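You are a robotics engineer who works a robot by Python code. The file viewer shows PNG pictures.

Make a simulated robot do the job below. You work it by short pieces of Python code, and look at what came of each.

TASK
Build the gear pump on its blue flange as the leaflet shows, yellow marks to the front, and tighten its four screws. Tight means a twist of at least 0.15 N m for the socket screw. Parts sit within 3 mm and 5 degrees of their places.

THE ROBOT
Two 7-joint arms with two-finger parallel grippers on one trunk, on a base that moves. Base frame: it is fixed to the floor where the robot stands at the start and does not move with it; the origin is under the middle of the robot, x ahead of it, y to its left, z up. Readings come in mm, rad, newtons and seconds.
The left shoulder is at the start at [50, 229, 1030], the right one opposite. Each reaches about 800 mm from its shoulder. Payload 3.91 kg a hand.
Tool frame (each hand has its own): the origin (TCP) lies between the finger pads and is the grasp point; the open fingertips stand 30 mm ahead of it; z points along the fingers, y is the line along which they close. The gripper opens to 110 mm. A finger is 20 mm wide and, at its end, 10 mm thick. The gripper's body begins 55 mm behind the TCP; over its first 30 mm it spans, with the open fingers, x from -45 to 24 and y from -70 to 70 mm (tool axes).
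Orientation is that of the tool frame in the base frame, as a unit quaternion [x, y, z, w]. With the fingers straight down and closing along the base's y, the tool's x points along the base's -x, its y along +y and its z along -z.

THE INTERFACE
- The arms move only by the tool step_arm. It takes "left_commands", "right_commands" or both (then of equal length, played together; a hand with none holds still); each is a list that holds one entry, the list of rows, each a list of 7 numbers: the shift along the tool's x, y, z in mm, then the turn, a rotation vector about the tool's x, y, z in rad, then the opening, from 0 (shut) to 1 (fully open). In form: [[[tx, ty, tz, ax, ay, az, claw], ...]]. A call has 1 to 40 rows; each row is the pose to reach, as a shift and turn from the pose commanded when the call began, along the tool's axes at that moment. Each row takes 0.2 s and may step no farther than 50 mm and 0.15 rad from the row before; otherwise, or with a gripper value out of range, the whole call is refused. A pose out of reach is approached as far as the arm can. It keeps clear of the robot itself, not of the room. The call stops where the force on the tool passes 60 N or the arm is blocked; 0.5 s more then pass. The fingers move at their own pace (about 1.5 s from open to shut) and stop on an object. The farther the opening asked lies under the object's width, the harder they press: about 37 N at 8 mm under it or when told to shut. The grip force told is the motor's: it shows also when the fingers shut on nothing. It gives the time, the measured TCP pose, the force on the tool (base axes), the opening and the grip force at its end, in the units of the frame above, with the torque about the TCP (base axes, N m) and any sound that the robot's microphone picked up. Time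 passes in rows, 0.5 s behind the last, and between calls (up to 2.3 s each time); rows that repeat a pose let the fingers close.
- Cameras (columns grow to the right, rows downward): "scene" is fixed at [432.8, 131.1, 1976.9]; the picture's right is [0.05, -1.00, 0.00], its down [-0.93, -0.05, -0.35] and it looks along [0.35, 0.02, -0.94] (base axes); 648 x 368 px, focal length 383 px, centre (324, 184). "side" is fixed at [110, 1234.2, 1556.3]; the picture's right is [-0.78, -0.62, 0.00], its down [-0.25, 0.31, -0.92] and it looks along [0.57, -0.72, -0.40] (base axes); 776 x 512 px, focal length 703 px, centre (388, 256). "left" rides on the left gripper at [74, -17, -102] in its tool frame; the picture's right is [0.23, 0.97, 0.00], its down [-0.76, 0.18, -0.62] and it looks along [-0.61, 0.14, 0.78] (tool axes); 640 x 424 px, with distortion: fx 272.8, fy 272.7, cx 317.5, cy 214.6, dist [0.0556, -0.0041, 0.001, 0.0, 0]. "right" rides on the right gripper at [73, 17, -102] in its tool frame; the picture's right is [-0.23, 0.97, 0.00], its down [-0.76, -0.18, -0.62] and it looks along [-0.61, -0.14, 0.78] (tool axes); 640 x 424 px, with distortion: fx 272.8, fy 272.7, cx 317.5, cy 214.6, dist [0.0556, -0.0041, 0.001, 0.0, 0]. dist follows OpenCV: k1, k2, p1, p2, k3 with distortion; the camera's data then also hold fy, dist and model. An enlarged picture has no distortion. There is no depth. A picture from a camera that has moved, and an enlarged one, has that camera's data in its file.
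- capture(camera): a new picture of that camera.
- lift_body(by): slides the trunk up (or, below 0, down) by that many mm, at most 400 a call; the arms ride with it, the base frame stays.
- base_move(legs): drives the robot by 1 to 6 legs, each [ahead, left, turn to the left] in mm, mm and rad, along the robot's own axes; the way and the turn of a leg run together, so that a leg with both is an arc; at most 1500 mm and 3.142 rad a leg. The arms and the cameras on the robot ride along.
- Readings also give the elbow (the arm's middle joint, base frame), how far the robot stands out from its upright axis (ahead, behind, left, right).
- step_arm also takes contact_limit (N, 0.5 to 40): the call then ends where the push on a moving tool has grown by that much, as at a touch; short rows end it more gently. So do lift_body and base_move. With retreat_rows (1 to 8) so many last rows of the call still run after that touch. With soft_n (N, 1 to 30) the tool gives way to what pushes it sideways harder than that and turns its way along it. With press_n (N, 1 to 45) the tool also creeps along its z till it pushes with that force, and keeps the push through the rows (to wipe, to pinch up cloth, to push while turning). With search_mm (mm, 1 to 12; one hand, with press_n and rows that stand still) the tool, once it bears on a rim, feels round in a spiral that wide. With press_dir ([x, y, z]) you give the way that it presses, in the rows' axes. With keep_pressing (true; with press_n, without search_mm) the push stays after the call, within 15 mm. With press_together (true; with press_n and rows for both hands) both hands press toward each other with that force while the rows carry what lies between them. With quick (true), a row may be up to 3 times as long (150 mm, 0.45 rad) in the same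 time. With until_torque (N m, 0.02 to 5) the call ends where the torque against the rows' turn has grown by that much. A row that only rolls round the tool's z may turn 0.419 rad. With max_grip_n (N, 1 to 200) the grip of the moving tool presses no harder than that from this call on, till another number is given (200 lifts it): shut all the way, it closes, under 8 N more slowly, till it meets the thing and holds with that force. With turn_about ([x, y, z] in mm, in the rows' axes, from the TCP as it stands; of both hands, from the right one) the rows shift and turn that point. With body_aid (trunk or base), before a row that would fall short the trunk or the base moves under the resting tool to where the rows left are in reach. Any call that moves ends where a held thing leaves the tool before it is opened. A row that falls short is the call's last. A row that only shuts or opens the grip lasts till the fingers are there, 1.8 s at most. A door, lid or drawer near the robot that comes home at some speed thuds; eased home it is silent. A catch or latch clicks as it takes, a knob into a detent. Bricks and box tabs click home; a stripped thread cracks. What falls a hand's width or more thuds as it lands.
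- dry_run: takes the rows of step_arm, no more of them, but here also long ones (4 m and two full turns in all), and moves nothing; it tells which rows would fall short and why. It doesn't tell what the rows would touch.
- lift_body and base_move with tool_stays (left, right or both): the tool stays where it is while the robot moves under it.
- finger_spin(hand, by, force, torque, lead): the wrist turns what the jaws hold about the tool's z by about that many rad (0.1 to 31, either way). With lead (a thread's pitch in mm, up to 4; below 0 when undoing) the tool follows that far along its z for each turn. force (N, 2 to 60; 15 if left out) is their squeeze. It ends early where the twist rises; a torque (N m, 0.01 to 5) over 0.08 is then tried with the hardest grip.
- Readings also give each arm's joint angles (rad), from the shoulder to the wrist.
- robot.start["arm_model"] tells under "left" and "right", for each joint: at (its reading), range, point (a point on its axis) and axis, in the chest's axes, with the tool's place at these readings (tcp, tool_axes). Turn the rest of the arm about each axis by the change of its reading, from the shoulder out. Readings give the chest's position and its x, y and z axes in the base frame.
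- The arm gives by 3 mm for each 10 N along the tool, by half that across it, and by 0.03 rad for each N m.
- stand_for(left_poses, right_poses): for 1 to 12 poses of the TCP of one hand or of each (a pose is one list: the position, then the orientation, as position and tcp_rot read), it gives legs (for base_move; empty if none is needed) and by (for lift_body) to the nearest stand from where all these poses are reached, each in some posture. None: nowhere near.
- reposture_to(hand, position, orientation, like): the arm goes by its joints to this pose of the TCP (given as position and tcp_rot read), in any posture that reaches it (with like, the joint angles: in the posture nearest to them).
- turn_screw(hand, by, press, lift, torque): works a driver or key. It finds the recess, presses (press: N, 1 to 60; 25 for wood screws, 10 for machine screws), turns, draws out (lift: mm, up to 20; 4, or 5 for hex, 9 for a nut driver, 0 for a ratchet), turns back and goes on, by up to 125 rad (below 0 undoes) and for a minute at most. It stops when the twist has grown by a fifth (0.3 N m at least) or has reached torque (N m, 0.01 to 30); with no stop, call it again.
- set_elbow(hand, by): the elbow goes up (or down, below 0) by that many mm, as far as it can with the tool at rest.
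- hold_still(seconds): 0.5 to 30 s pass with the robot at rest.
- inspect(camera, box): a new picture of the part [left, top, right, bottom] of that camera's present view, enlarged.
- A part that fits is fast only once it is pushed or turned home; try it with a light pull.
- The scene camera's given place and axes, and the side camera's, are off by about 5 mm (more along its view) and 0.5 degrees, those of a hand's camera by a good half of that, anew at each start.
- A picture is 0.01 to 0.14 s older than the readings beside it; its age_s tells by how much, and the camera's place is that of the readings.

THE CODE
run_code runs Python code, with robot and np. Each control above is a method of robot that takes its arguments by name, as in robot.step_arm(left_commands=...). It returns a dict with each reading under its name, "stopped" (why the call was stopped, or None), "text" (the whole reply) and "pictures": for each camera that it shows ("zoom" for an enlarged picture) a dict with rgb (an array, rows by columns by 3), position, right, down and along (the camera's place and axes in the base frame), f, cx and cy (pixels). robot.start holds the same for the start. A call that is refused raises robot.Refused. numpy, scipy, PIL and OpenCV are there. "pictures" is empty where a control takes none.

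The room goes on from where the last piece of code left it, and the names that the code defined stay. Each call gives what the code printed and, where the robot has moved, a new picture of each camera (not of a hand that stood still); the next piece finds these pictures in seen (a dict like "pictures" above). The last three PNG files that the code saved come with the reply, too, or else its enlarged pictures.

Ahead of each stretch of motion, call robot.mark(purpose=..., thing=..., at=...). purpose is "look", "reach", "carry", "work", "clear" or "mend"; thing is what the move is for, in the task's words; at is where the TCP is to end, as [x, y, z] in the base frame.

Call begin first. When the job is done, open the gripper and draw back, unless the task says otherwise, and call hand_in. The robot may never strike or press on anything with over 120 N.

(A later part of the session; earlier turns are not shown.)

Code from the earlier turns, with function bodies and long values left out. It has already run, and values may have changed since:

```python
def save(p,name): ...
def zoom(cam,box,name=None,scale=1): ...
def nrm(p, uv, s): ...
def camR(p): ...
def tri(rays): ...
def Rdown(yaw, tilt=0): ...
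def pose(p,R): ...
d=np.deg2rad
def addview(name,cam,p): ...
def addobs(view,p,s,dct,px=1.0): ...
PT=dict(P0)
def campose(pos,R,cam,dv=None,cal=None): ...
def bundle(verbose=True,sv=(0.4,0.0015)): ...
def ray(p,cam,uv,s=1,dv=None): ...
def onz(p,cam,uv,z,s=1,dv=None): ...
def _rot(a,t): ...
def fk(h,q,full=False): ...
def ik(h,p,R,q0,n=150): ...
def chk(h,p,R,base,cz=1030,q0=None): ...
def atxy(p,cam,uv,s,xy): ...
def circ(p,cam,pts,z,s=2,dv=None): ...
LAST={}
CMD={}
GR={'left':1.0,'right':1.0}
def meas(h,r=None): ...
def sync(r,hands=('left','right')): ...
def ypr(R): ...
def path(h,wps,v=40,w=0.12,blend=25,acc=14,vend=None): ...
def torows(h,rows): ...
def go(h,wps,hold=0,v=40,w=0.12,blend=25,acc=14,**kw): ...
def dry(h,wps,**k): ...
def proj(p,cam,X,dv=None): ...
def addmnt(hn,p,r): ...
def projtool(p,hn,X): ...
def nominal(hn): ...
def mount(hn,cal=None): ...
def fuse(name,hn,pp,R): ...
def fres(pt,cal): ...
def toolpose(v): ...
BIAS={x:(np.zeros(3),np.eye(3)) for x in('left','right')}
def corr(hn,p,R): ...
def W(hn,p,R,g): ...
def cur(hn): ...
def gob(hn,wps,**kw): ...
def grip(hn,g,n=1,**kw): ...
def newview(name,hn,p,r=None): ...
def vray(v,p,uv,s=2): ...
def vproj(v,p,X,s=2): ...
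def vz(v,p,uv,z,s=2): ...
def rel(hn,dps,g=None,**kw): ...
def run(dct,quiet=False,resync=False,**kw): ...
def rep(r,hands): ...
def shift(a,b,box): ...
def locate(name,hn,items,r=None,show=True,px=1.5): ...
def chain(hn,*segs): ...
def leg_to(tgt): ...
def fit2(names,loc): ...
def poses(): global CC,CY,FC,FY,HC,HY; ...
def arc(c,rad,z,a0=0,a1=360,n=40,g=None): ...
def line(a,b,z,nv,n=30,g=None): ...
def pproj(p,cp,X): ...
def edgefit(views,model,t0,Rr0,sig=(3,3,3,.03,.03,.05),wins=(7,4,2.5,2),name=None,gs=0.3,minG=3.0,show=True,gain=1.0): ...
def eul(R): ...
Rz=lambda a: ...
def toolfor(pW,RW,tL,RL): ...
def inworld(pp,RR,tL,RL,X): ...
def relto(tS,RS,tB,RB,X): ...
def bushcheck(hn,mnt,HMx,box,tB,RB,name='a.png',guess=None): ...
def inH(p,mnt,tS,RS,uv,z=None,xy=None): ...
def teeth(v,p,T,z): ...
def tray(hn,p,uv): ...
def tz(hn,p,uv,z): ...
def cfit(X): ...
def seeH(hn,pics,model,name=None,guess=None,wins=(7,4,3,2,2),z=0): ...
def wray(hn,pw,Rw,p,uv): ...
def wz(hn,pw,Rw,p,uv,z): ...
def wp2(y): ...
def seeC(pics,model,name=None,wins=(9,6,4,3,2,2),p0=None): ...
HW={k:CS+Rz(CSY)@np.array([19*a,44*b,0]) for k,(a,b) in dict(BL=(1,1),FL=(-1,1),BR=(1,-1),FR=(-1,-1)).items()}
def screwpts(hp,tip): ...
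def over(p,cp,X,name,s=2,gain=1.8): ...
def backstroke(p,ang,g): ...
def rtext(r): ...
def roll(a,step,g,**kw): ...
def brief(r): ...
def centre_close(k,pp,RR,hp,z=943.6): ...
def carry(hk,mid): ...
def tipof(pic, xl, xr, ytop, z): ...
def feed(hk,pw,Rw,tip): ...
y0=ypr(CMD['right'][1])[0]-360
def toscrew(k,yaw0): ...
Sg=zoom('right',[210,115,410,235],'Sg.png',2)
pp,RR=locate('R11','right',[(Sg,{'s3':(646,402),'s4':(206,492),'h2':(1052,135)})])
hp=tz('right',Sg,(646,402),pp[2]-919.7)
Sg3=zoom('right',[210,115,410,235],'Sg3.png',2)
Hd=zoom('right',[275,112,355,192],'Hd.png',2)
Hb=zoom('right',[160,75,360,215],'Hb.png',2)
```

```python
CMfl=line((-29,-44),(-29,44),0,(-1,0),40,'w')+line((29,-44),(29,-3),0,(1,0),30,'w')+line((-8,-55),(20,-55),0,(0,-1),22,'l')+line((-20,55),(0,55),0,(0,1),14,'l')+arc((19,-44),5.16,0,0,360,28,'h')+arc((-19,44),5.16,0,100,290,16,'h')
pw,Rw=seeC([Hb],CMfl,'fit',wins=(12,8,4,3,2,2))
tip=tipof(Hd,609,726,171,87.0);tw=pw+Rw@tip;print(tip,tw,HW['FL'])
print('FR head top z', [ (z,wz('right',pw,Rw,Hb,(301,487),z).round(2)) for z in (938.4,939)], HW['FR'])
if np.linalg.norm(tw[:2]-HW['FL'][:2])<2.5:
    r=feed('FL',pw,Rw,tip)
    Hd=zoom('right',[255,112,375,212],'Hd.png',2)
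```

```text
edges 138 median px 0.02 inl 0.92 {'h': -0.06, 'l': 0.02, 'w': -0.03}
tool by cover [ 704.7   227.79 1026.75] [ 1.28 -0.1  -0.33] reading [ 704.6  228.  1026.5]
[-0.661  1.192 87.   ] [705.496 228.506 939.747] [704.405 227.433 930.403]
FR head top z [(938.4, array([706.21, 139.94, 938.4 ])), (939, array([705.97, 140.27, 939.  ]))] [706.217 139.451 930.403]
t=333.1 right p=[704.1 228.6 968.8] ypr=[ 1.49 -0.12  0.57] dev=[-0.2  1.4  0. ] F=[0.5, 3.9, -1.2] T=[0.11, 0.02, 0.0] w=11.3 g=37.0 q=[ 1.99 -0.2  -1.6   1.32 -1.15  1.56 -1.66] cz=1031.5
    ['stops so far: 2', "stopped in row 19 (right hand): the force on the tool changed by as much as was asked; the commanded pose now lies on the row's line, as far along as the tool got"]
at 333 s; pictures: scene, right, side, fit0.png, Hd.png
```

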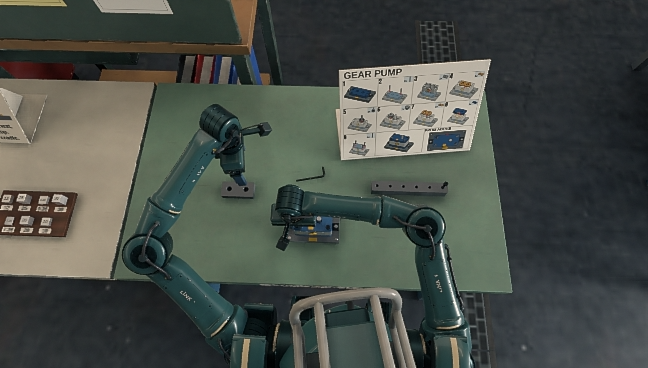

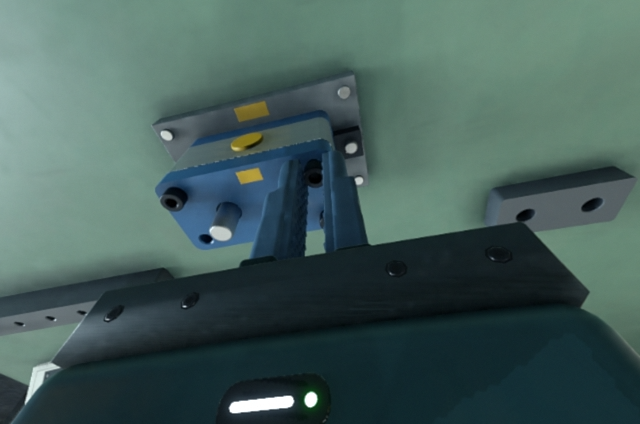

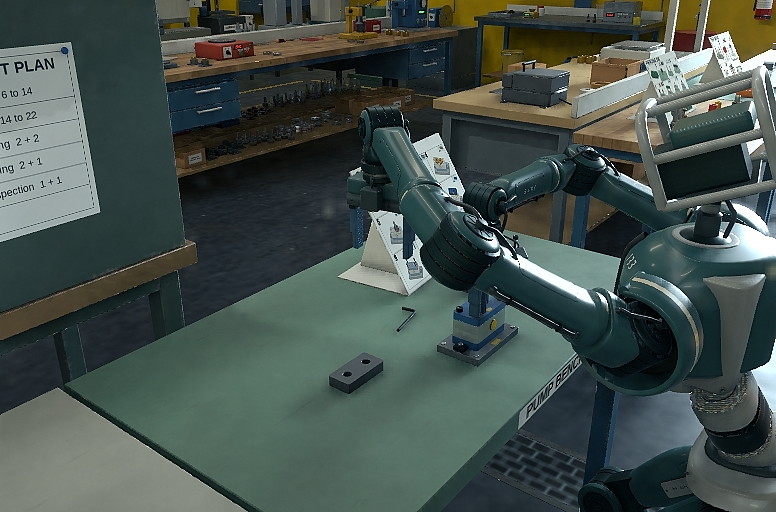

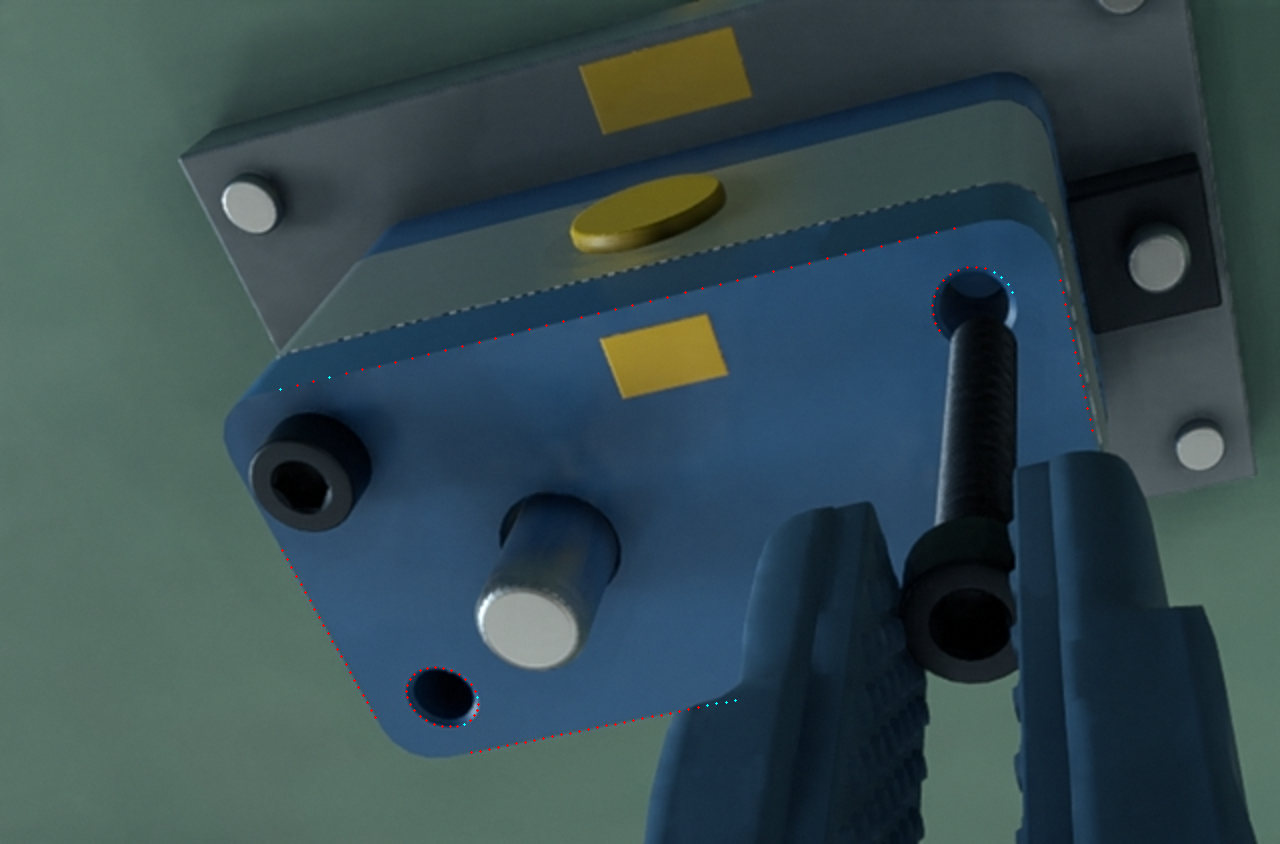

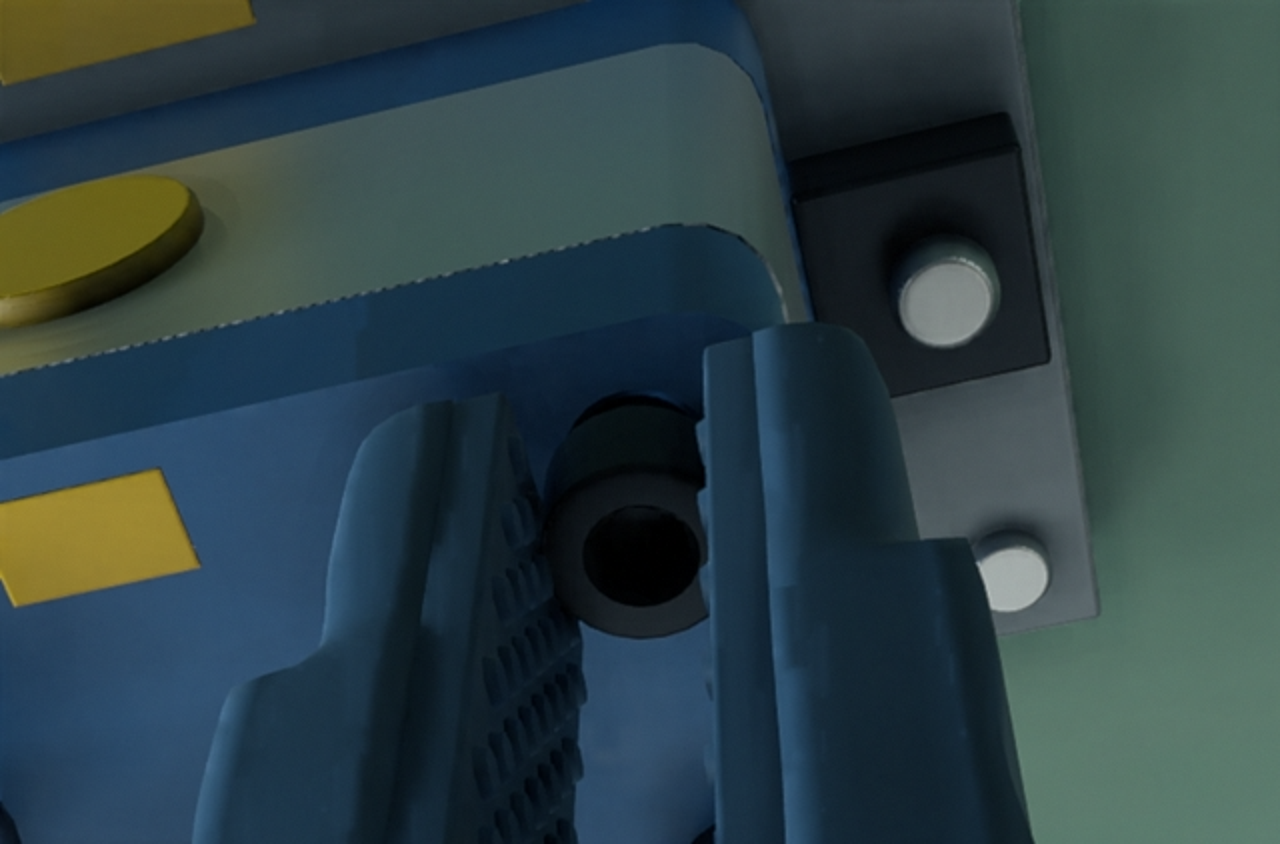

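```python
Hb=zoom('right',[140,90,380,255])
CMfl2=line((-29,-44),(-29,25),0,(-1,0),40,'w')+line((29,-44),(29,-20),0,(1,0),20,'w')+line((0,-55),(20,-55),0,(0,-1),22,'l')+arc((19,-44),5.16,0,-120,30,14,'h')
CMfl2+=line((-23.4,-7),(-23.4,7),0,(-1,0),1,None)
pw,Rw=seeC([Hb],CMfl2[:-1],'fit',wins=(12,8,4,3,2,2),p0=np.array([704.2,227.4,967.6]))
hp=tz('right',Hd,(642,556),23.7);print(hp,pw+Rw@hp,HW['FL'],CMD['right'][0])
```

```text
edges 96 median px 0.0 inl 1.0 {'h': -0.01, 'l': 0.01, 'w': -0.0}
tool by cover [703.79 227.22 967.91] [ 1.43 -0.16  0.56] reading [704.1 228.6 968.8]
[-0.203  0.161 23.7  ] [704.044 227.619 944.212] [704.405 227.433 930.403] [703.984 226.834 968.049]
at 333 s; pictures: fit0.png
```

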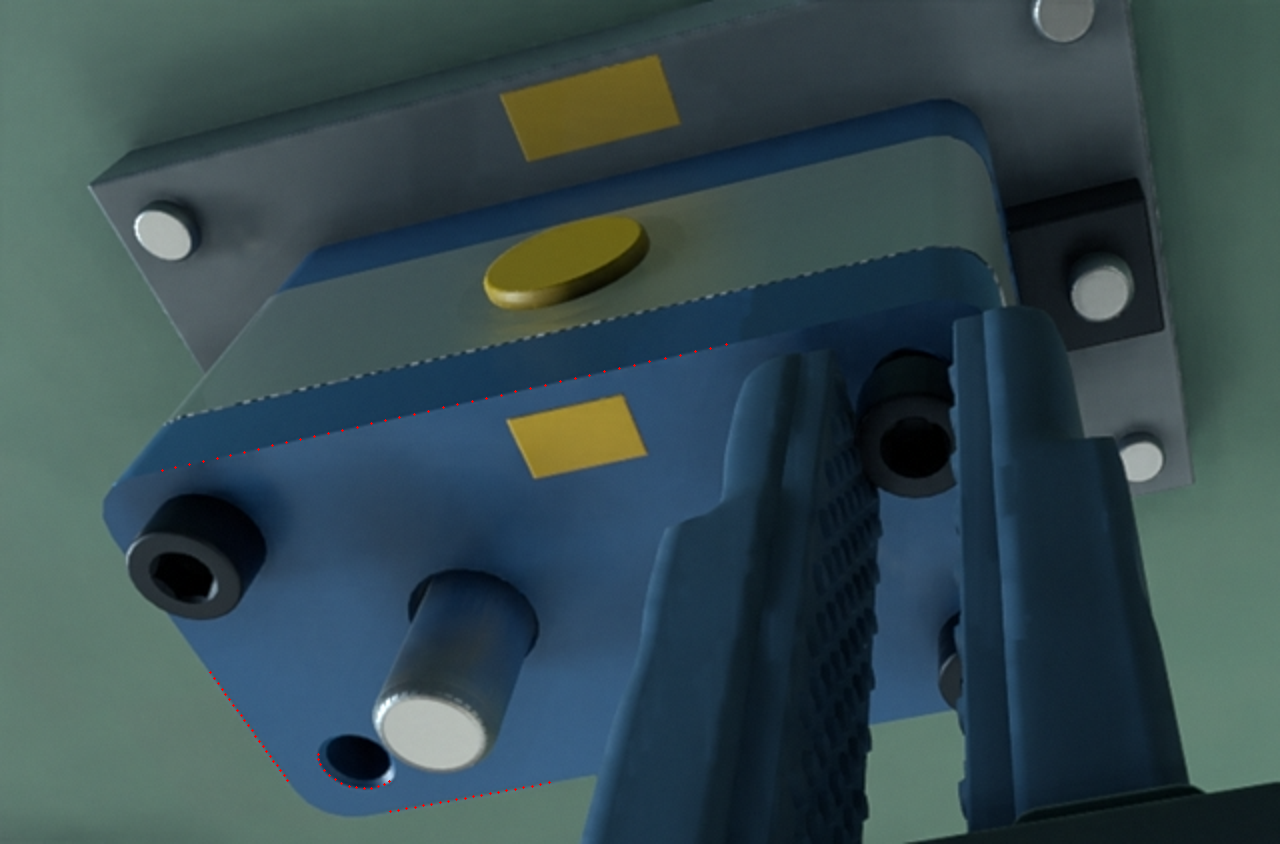

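```python
robot.mark(purpose='work',thing='third screw',at=[704.4,227.4,963.0])
p_,R_=CMD['right']
r=run({'right':[(p_+[0.2,0.3,-0.3],R_,0),(p_+[0.35,0.6,-0.7],R_,0)]})
if abs(r['right_wrist_force'][1])<4 and abs(r['right_wrist_force'][0])<4:
    r=robot.finger_spin(hand='right',by=31,lead=1.25,torque=0.07)
    LAST['r']=r;rtext(r)
Hd=zoom('right',[255,112,375,212],'Hd.png',2)
Sb=zoom('side',[445,283,515,329],'Sb.png',1.6)
```

```text
t=333.8 right p=[704.4 228.7 968.4] ypr=[ 1.49 -0.01  0.57] dev=[-0.2  0.9  0.3] F=[-1.1, 3.0, -0.2] T=[0.09, 0.06, 0.0] w=11.3 g=36.2 q=[ 1.98 -0.2  -1.6   1.32 -1.15  1.56 -1.66] cz=1031.5
    ['stops so far: 2']
t: 400.4
right_position: [703.4, 228.9, 963.8]
right_tcp_rot: [0.967, -0.254, 0.001, -0.001]
right_wrist_force: [-0.1, 0.7, -0.2]
right_mean force: [-0.23, 0.0, 0.02]
right_ft_torque: [-0.01, 0.03, 0.01]
right_gripper_width: 19.8
right_finger_force: 0.1
right_joint angles: [2.035, -0.211, -1.667, 1.323, -1.084, 1.503, 1.997]
right_elbow: [658.6, -69.9, 1162.7]
stops so far: 2
fingers rolled: 22.515
strokes: 9
at 400 s; pictures: scene, right, side, Hd.png, Sb.png
```

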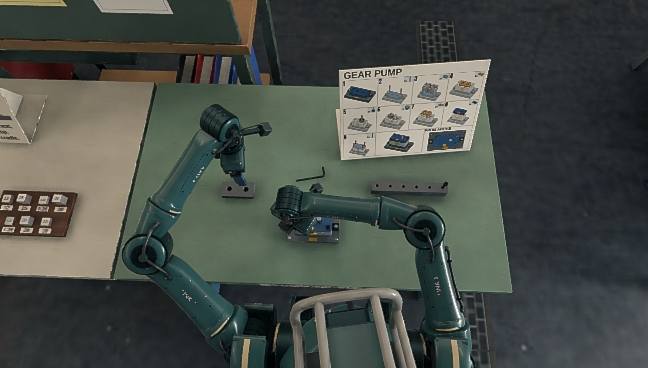

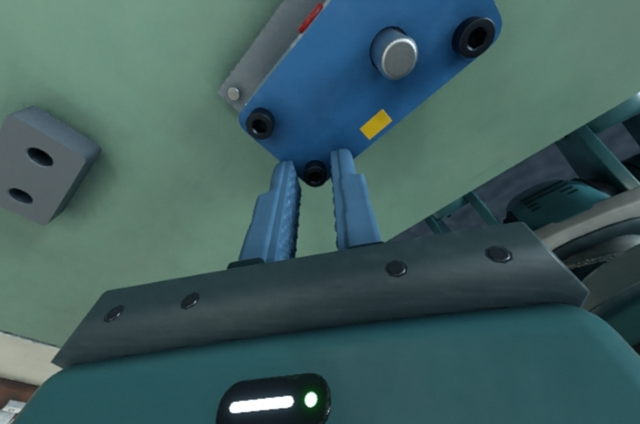

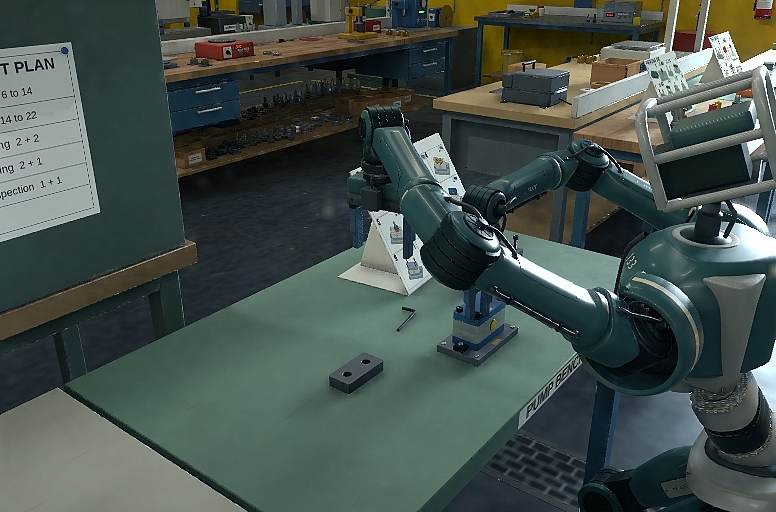

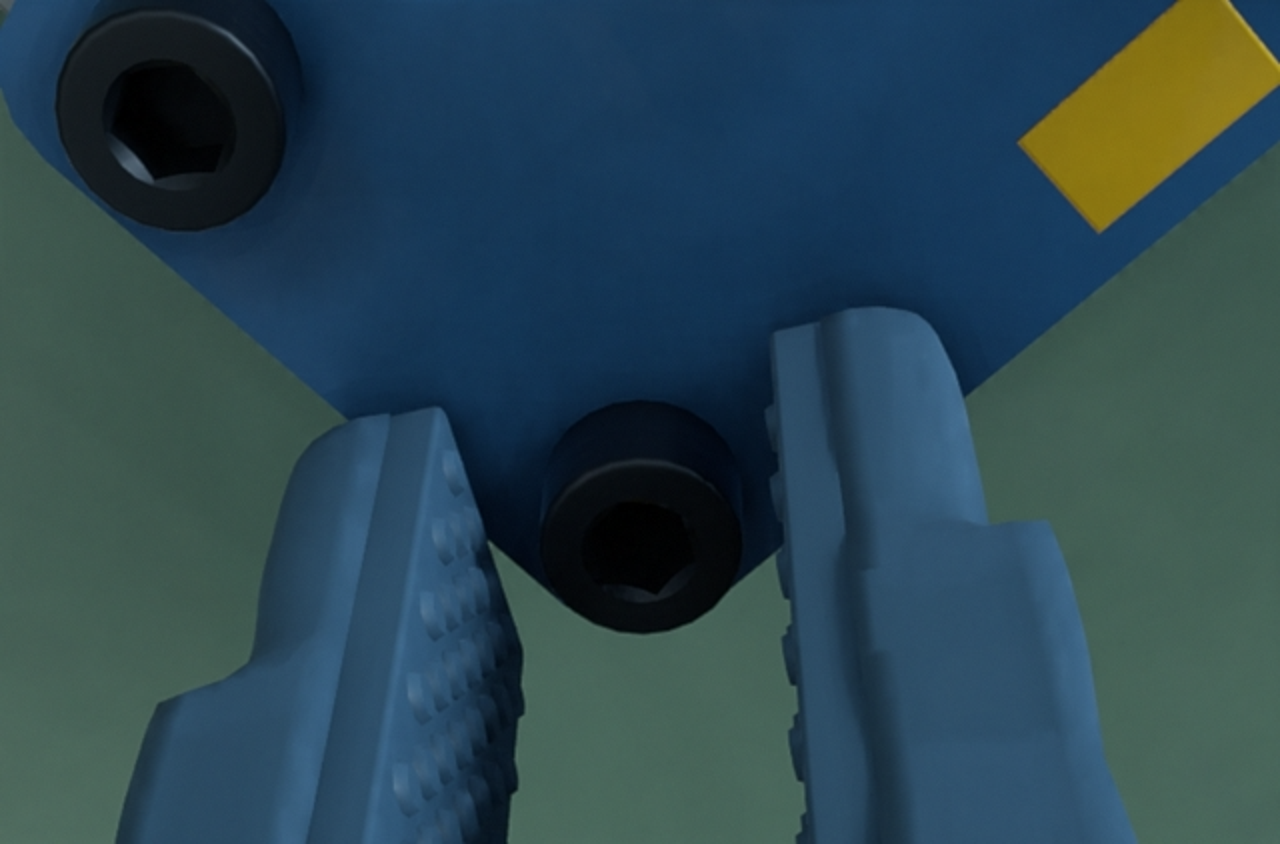

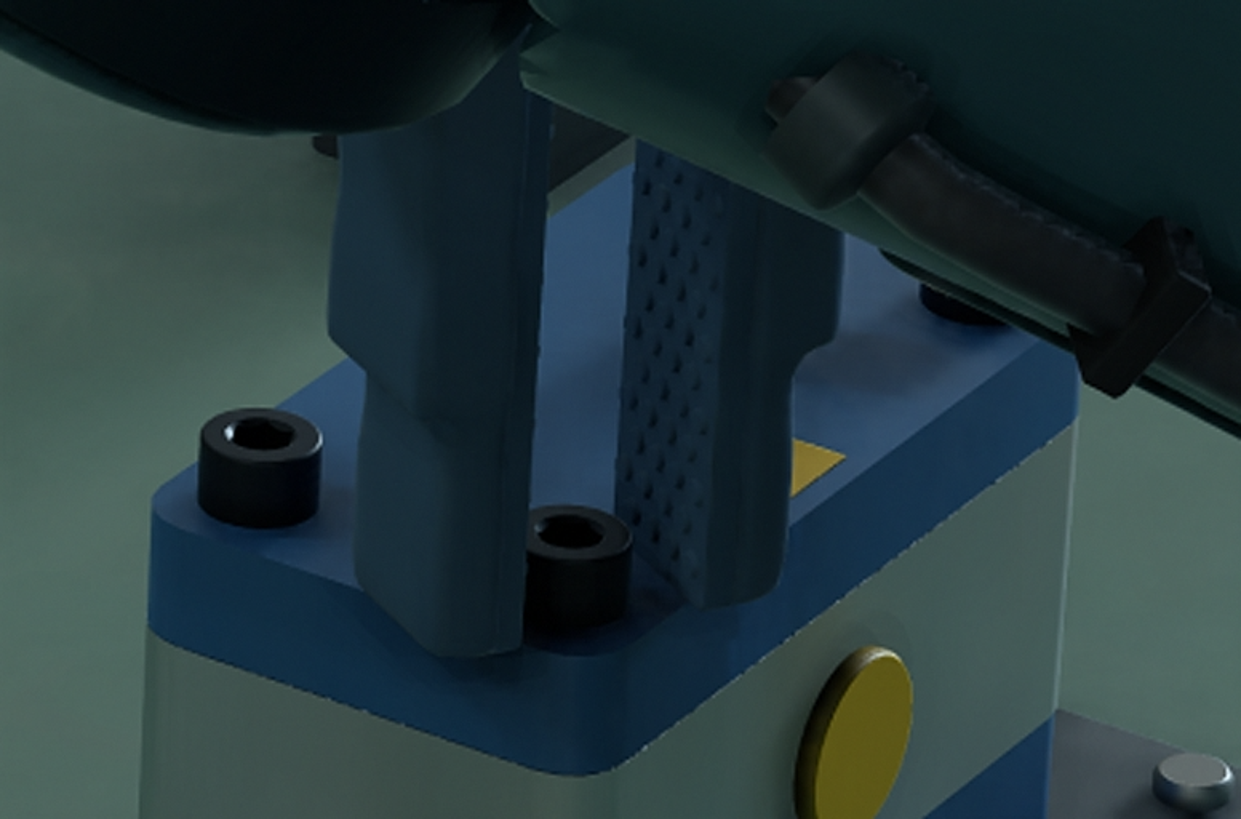

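```python
sync(LAST['r'],('right',)); BIAS['right']=(np.zeros(3),np.eye(3)); GR['right']=19.8/110
y0=ypr(CMD['right'][1])[0]-360;print(y0)
def toscrew(k,yaw0):
    p0=CMD['right'][0].copy();t=np.r_[PT[k][:2]+[-0.7,0],943.0];g=0.22
    Y=lambda u:Rdown(d(yaw0+(1.25-yaw0)*u))
    a=np.r_[p0[:2],1005.];b=np.r_[t[:2],985.]
    robot.mark(purpose='clear',thing='seated screw',at=a.tolist())
    rows=chain('right',([(np.r_[p0[:2],998.],Y(0.0),GR['right']),(a+(b-a)*0.15+[0,0,10],Y(0.22),g),(a+(b-a)*0.45+[0,0,14],Y(0.52),g),(a+(b-a)*0.78+[0,0,10],Y(0.82),g),(b,Y(1),g),(t,Y(1),g)],dict(v=40,w=0.148,acc=14,blend=18)))
    T_=np.array(torows('right',rows[:40]),float)
    for i in range(1,len(T_)):
        v_=T_[i,3:6];n_=np.linalg.norm(v_)
        if n_>1e-6:
            alt=v_*(1-2*np.pi/n_)
            if np.linalg.norm(alt-T_[i-1,3:6])<np.linalg.norm(v_-T_[i-1,3:6]): T_[i,3:6]=alt
    tx=robot.dry_run(right_commands=[T_.tolist()])['text'];print(len(rows),tx)
    if 'every row' not in tx: return None
    robot.mark(purpose='reach',thing='fourth screw',at=t.tolist())
    return run({'right':rows})
r=toscrew('s4',y0)
Sg=zoom('right',[210,115,410,235],'Sg.png',2)
```

```text
-209.43472212867186
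30 every row is in reach
t=406.8 right p=[ 860.1 -203.   942.2] ypr=[1.03 0.23 0.  ] dev=[-0.8 -0.6 -0.8] F=[0.3, 0.1, -0.4] T=[0.02, 0.01, -0.02] w=23.9 g=0.0 q=[ 1.77  0.8  -1.56  1.44 -1.45  1.75 -2.52] cz=1031.6
    ['stops so far: 2']
at 407 s; pictures: scene, right, side, Sg.png
```

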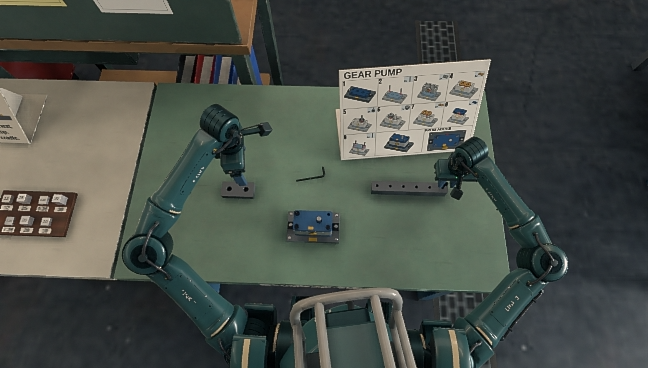

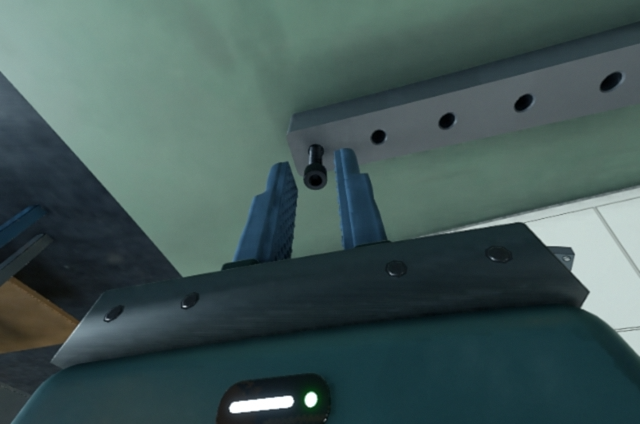

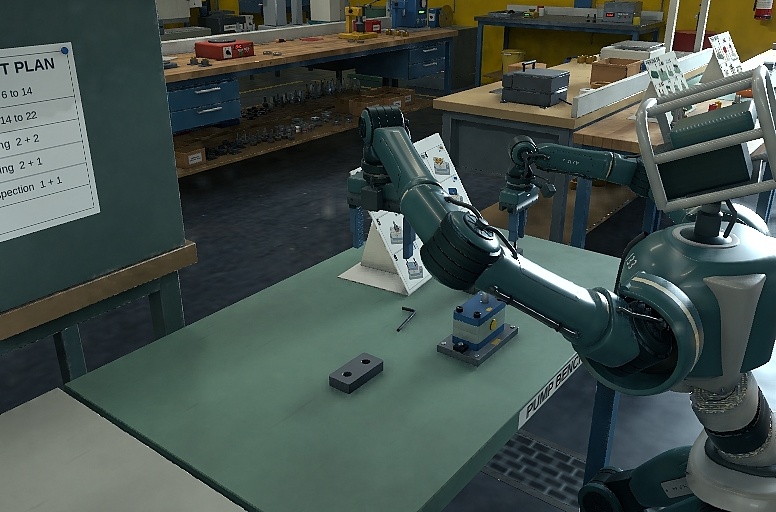

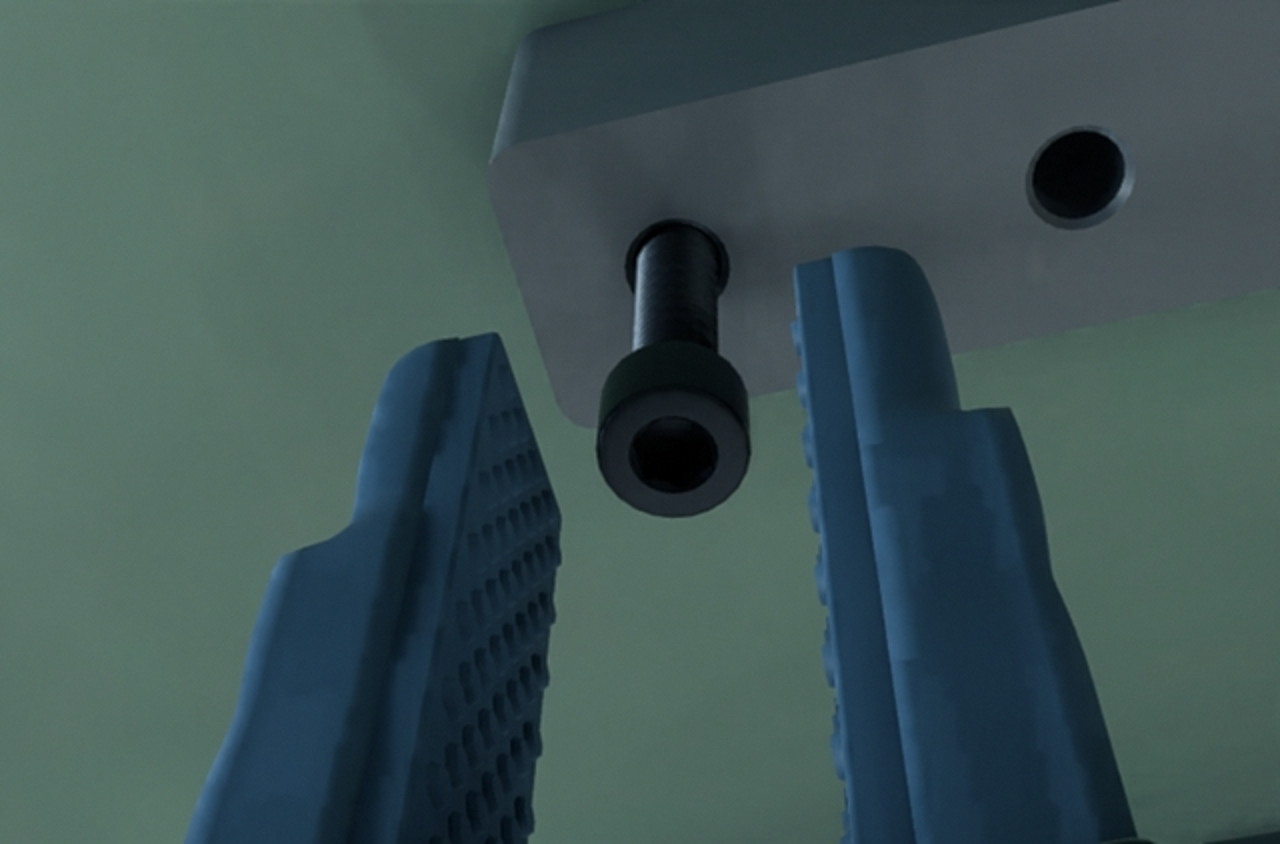

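```python
pp,RR=locate('R13','right',[(Sg,{'s4':(674,453),'h3':(1080,177)})])
hp=tz('right',Sg,(674,453),pp[2]-919.7); print(hp,pp+RR@hp)
r=centre_close('s4',pp,RR,hp,z=943.6)
Sg3=zoom('right',[210,115,410,235],'Sg3.png',2)
if 10<r['right_gripper_width']<13:
    r=carry('BR',[np.array([800,-20,1042.])])
    Hd=zoom('right',[275,112,355,192],'Hd.png',2)
    Hb=zoom('right',[270,25,490,185],'Hb.png',2)
```

```text
R13 tool [ 860.94 -202.6   942.03] [ 1.02  0.18 -0.05] dv [0.56 0.6  0.08] [-0.02  0.01  0.02] res px {'s4': [1.1, 0.8], 'h3': [-0.8, -0.7]}
[-0.657  0.176 22.325] [ 861.523 -202.437  919.698]
shift [0.58 0.17 1.57]
t=408.1 right p=[ 862.3 -202.9  944.2] ypr=[1.03 0.23 0.  ] dev=[ 0.8 -0.5  0.6] F=[-0.3, 0.2, 1.1] T=[-0.01, -0.01, 0.0] w=11.3 g=37.3 q=[ 1.78  0.8  -1.56  1.44 -1.45  1.75 -2.52] cz=1031.6
    ['stops so far: 2']
[[862.0, -202.0, 954.0], [862.0, -202.0, 974.0], [860.0, -198.0, 1000.0], [850.0, -167.0, 1012.0], [837.0, -130.0, 1019.0], [825.0, -94.0, 1027.0], [813.0, -57.0, 1034.0], [800.0, -21.0, 1041.0], [787.0, 16.0, 1042.0], [774.0, 53.0, 1042.0], [763.0, 86.0, 1042.0], [754.0, 112.0, 1042.0], [748.0, 129.0, 1039.0], [745.0, 138.0, 1032.0], [744.0, 140.0, 1026.0]]
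t=411.5 right p=[ 744.8  140.2 1024.4] ypr=[ 1.03  0.23 -0.11] dev=[ 0.6 -0.  -1.6] F=[-0.2, 0.5, 0.2] T=[-0.01, -0.01, 0.04] w=11.3 g=36.7 q=[ 2.02  0.04 -1.53  1.39 -1.13  1.71 -1.78] cz=1031.4
    ['stops so far: 2']
at 412 s; pictures: scene, right, side, Sg3.png, Hd.png, Hb.png
```

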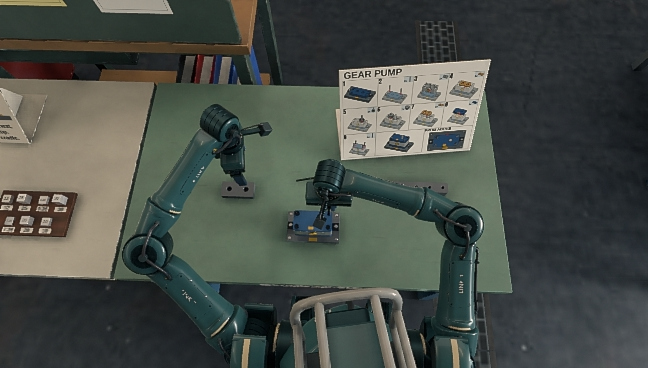

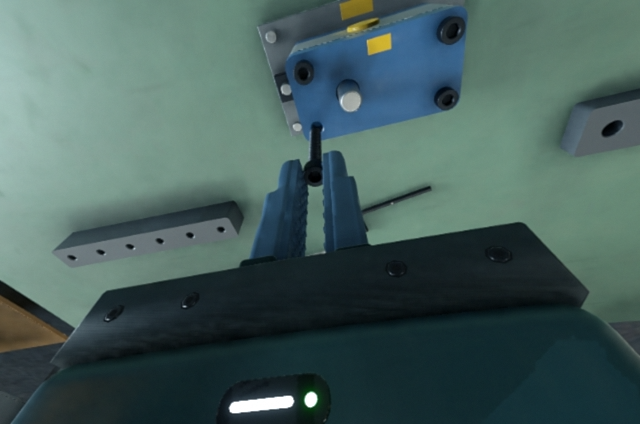

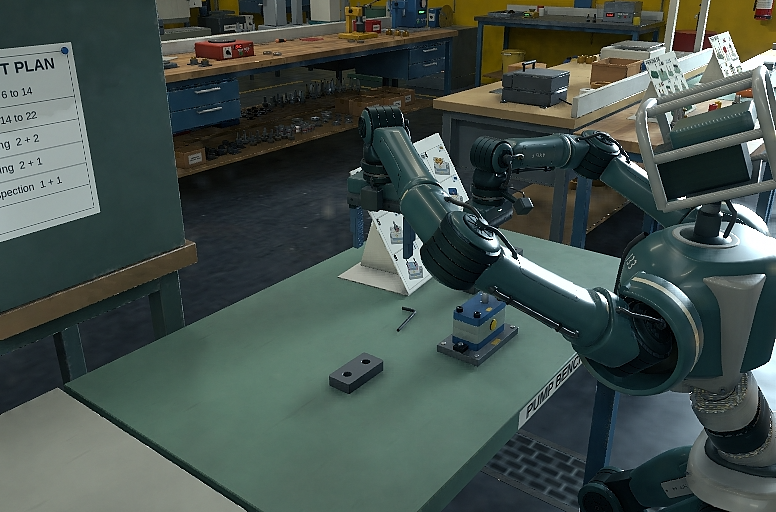

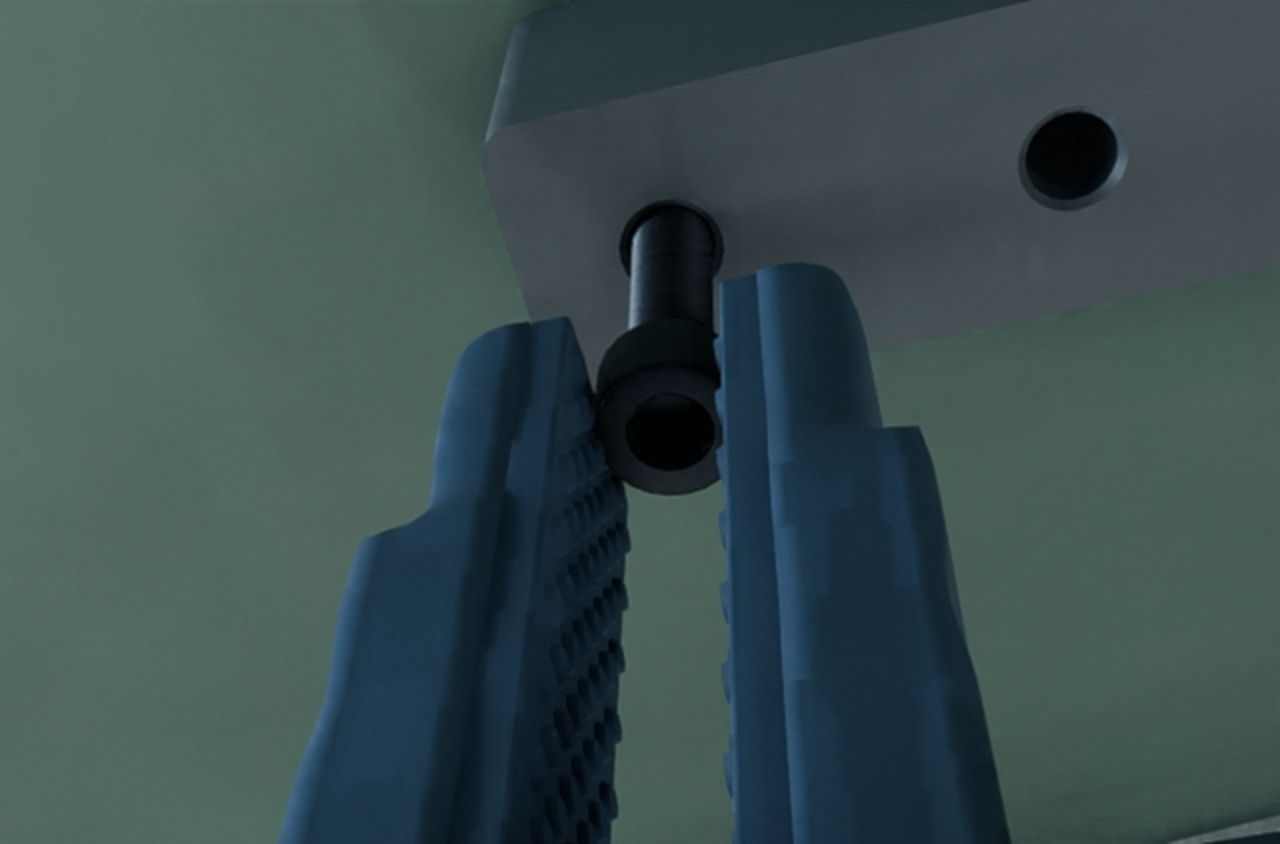

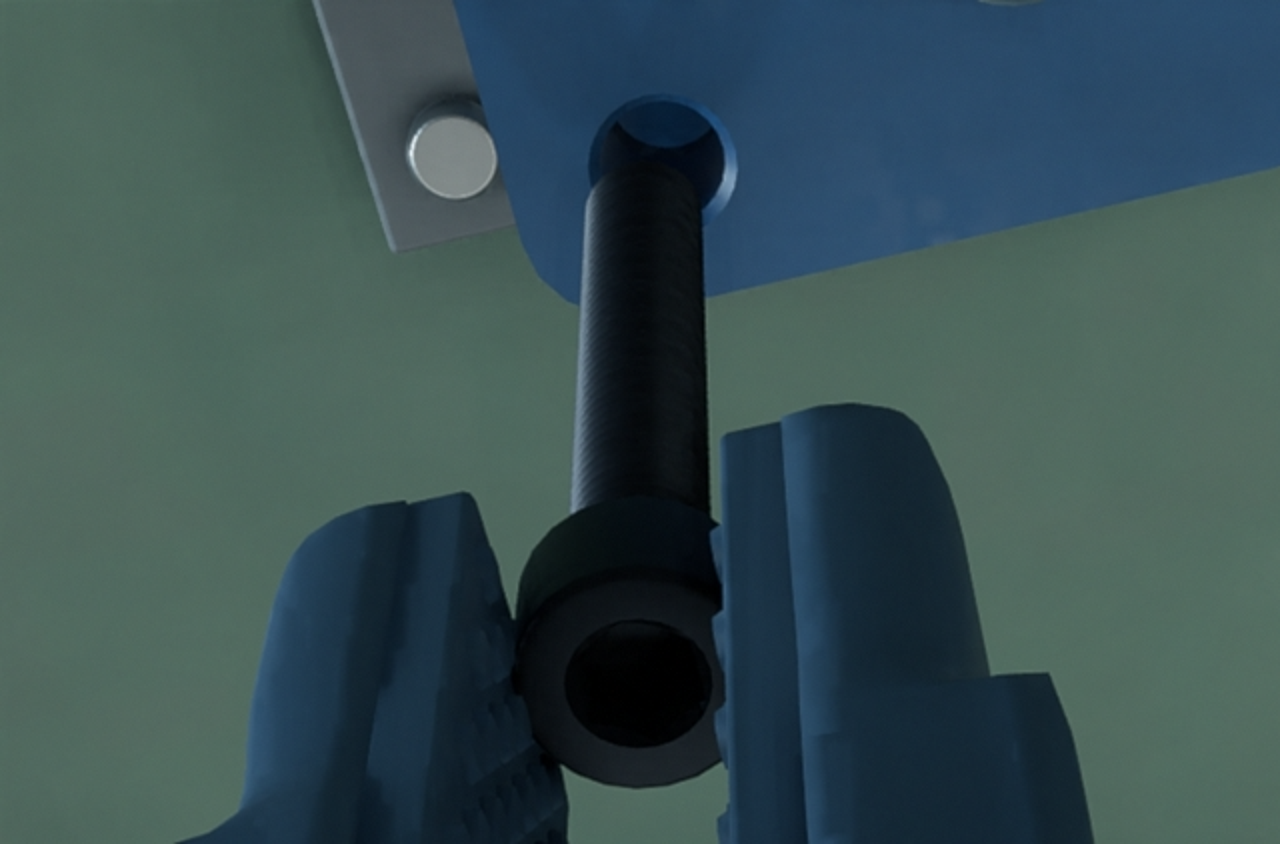

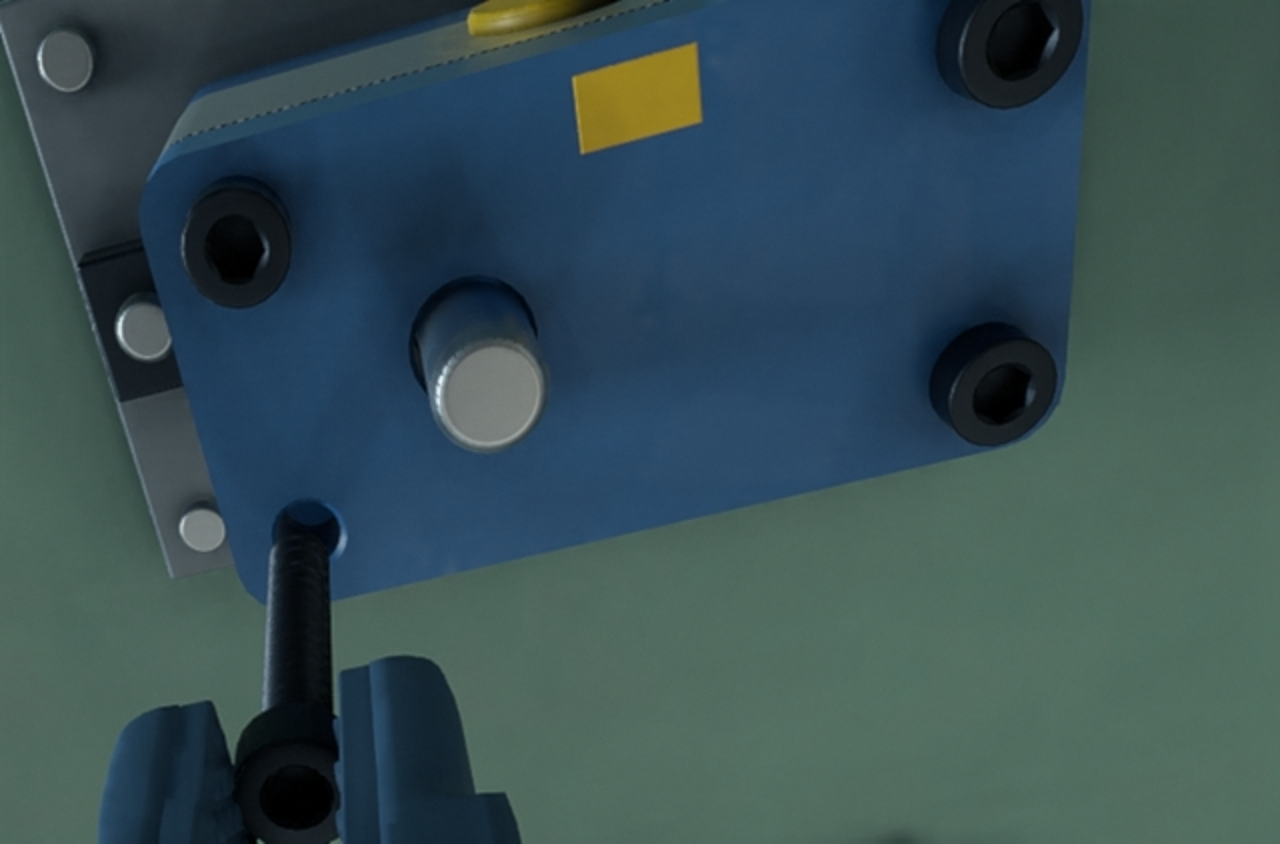

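```python
CMbr=line((-29,-44),(-29,-5),0,(-1,0),25,'w')+line((29,-35),(29,35),0,(1,0),40,'w')+line((-20,-55),(20,-55),0,(0,-1),22,'l')+line((-10,55),(10,55),0,(0,1),14,'l')+arc((19,-44),5.16,0,70,250,16,'h')
pw,Rw=seeC([Hb],CMbr,'fit',wins=(12,8,4,3,2,2))
tip=tipof(Hd,586,702,160,88.0);tw=pw+Rw@tip;print(tip,tw,HW['BR'])
HbBR=(Hb,pw.copy(),Rw.copy())
if np.linalg.norm(tw[:2]-HW['BR'][:2])<2.5:
    r=feed('BR',pw,Rw,tip)
    Hd=zoom('right',[255,112,375,212],'Hd.png',2)
    Hb=zoom('right',[260,30,530,210])
    pw,Rw=seeC([Hb],CMbr[:25]+line((29,-15),(29,35),0,(1,0),30,'w')+line((-20,-55),(0,-55),0,(0,-1),15,'l')+line((-10,55),(10,55),0,(0,1),14,'l'),'fit2',wins=(12,8,4,3,2,2),p0=np.r_[HW['BR'][:2],968.2])
```

```text
edges 108 median px 0.01 inl 0.99 {'h': -0.02, 'l': 0.01, 'w': -0.03}
tool by cover [ 744.92  139.38 1024.28] [ 0.97  0.18 -0.12] reading [ 744.8  140.2 1024.4]
[ 0.076 -0.28  88.   ] [744.569 138.903 936.286] [744.209 140.234 930.403]
t=416.2 right p=[743.8 141.6 967.3] ypr=[ 1.37 -0.12  0.23] dev=[-0.4  1.3  0. ] F=[-0.3, -0.3, 0.6] T=[0.03, 0.02, 0.0] w=11.3 g=36.9 q=[ 1.93  0.06 -1.58  1.5  -1.22  1.6  -1.74] cz=1031.4
    ['stops so far: 2', "stopped in row 20 (right hand): the force on the tool changed by as much as was asked; the commanded pose now lies on the row's line, as far along as the tool got"]
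edges 84 median px 0.02 inl 1.0 {'l': 0.01, 'w': -0.02}
tool by cover [743.98 140.68 967.91] [ 1.32 -0.18  0.22] reading [743.8 141.6 967.3]
at 416 s; pictures: scene, right, side, fit0.png, Hd.png, fit20.png
```

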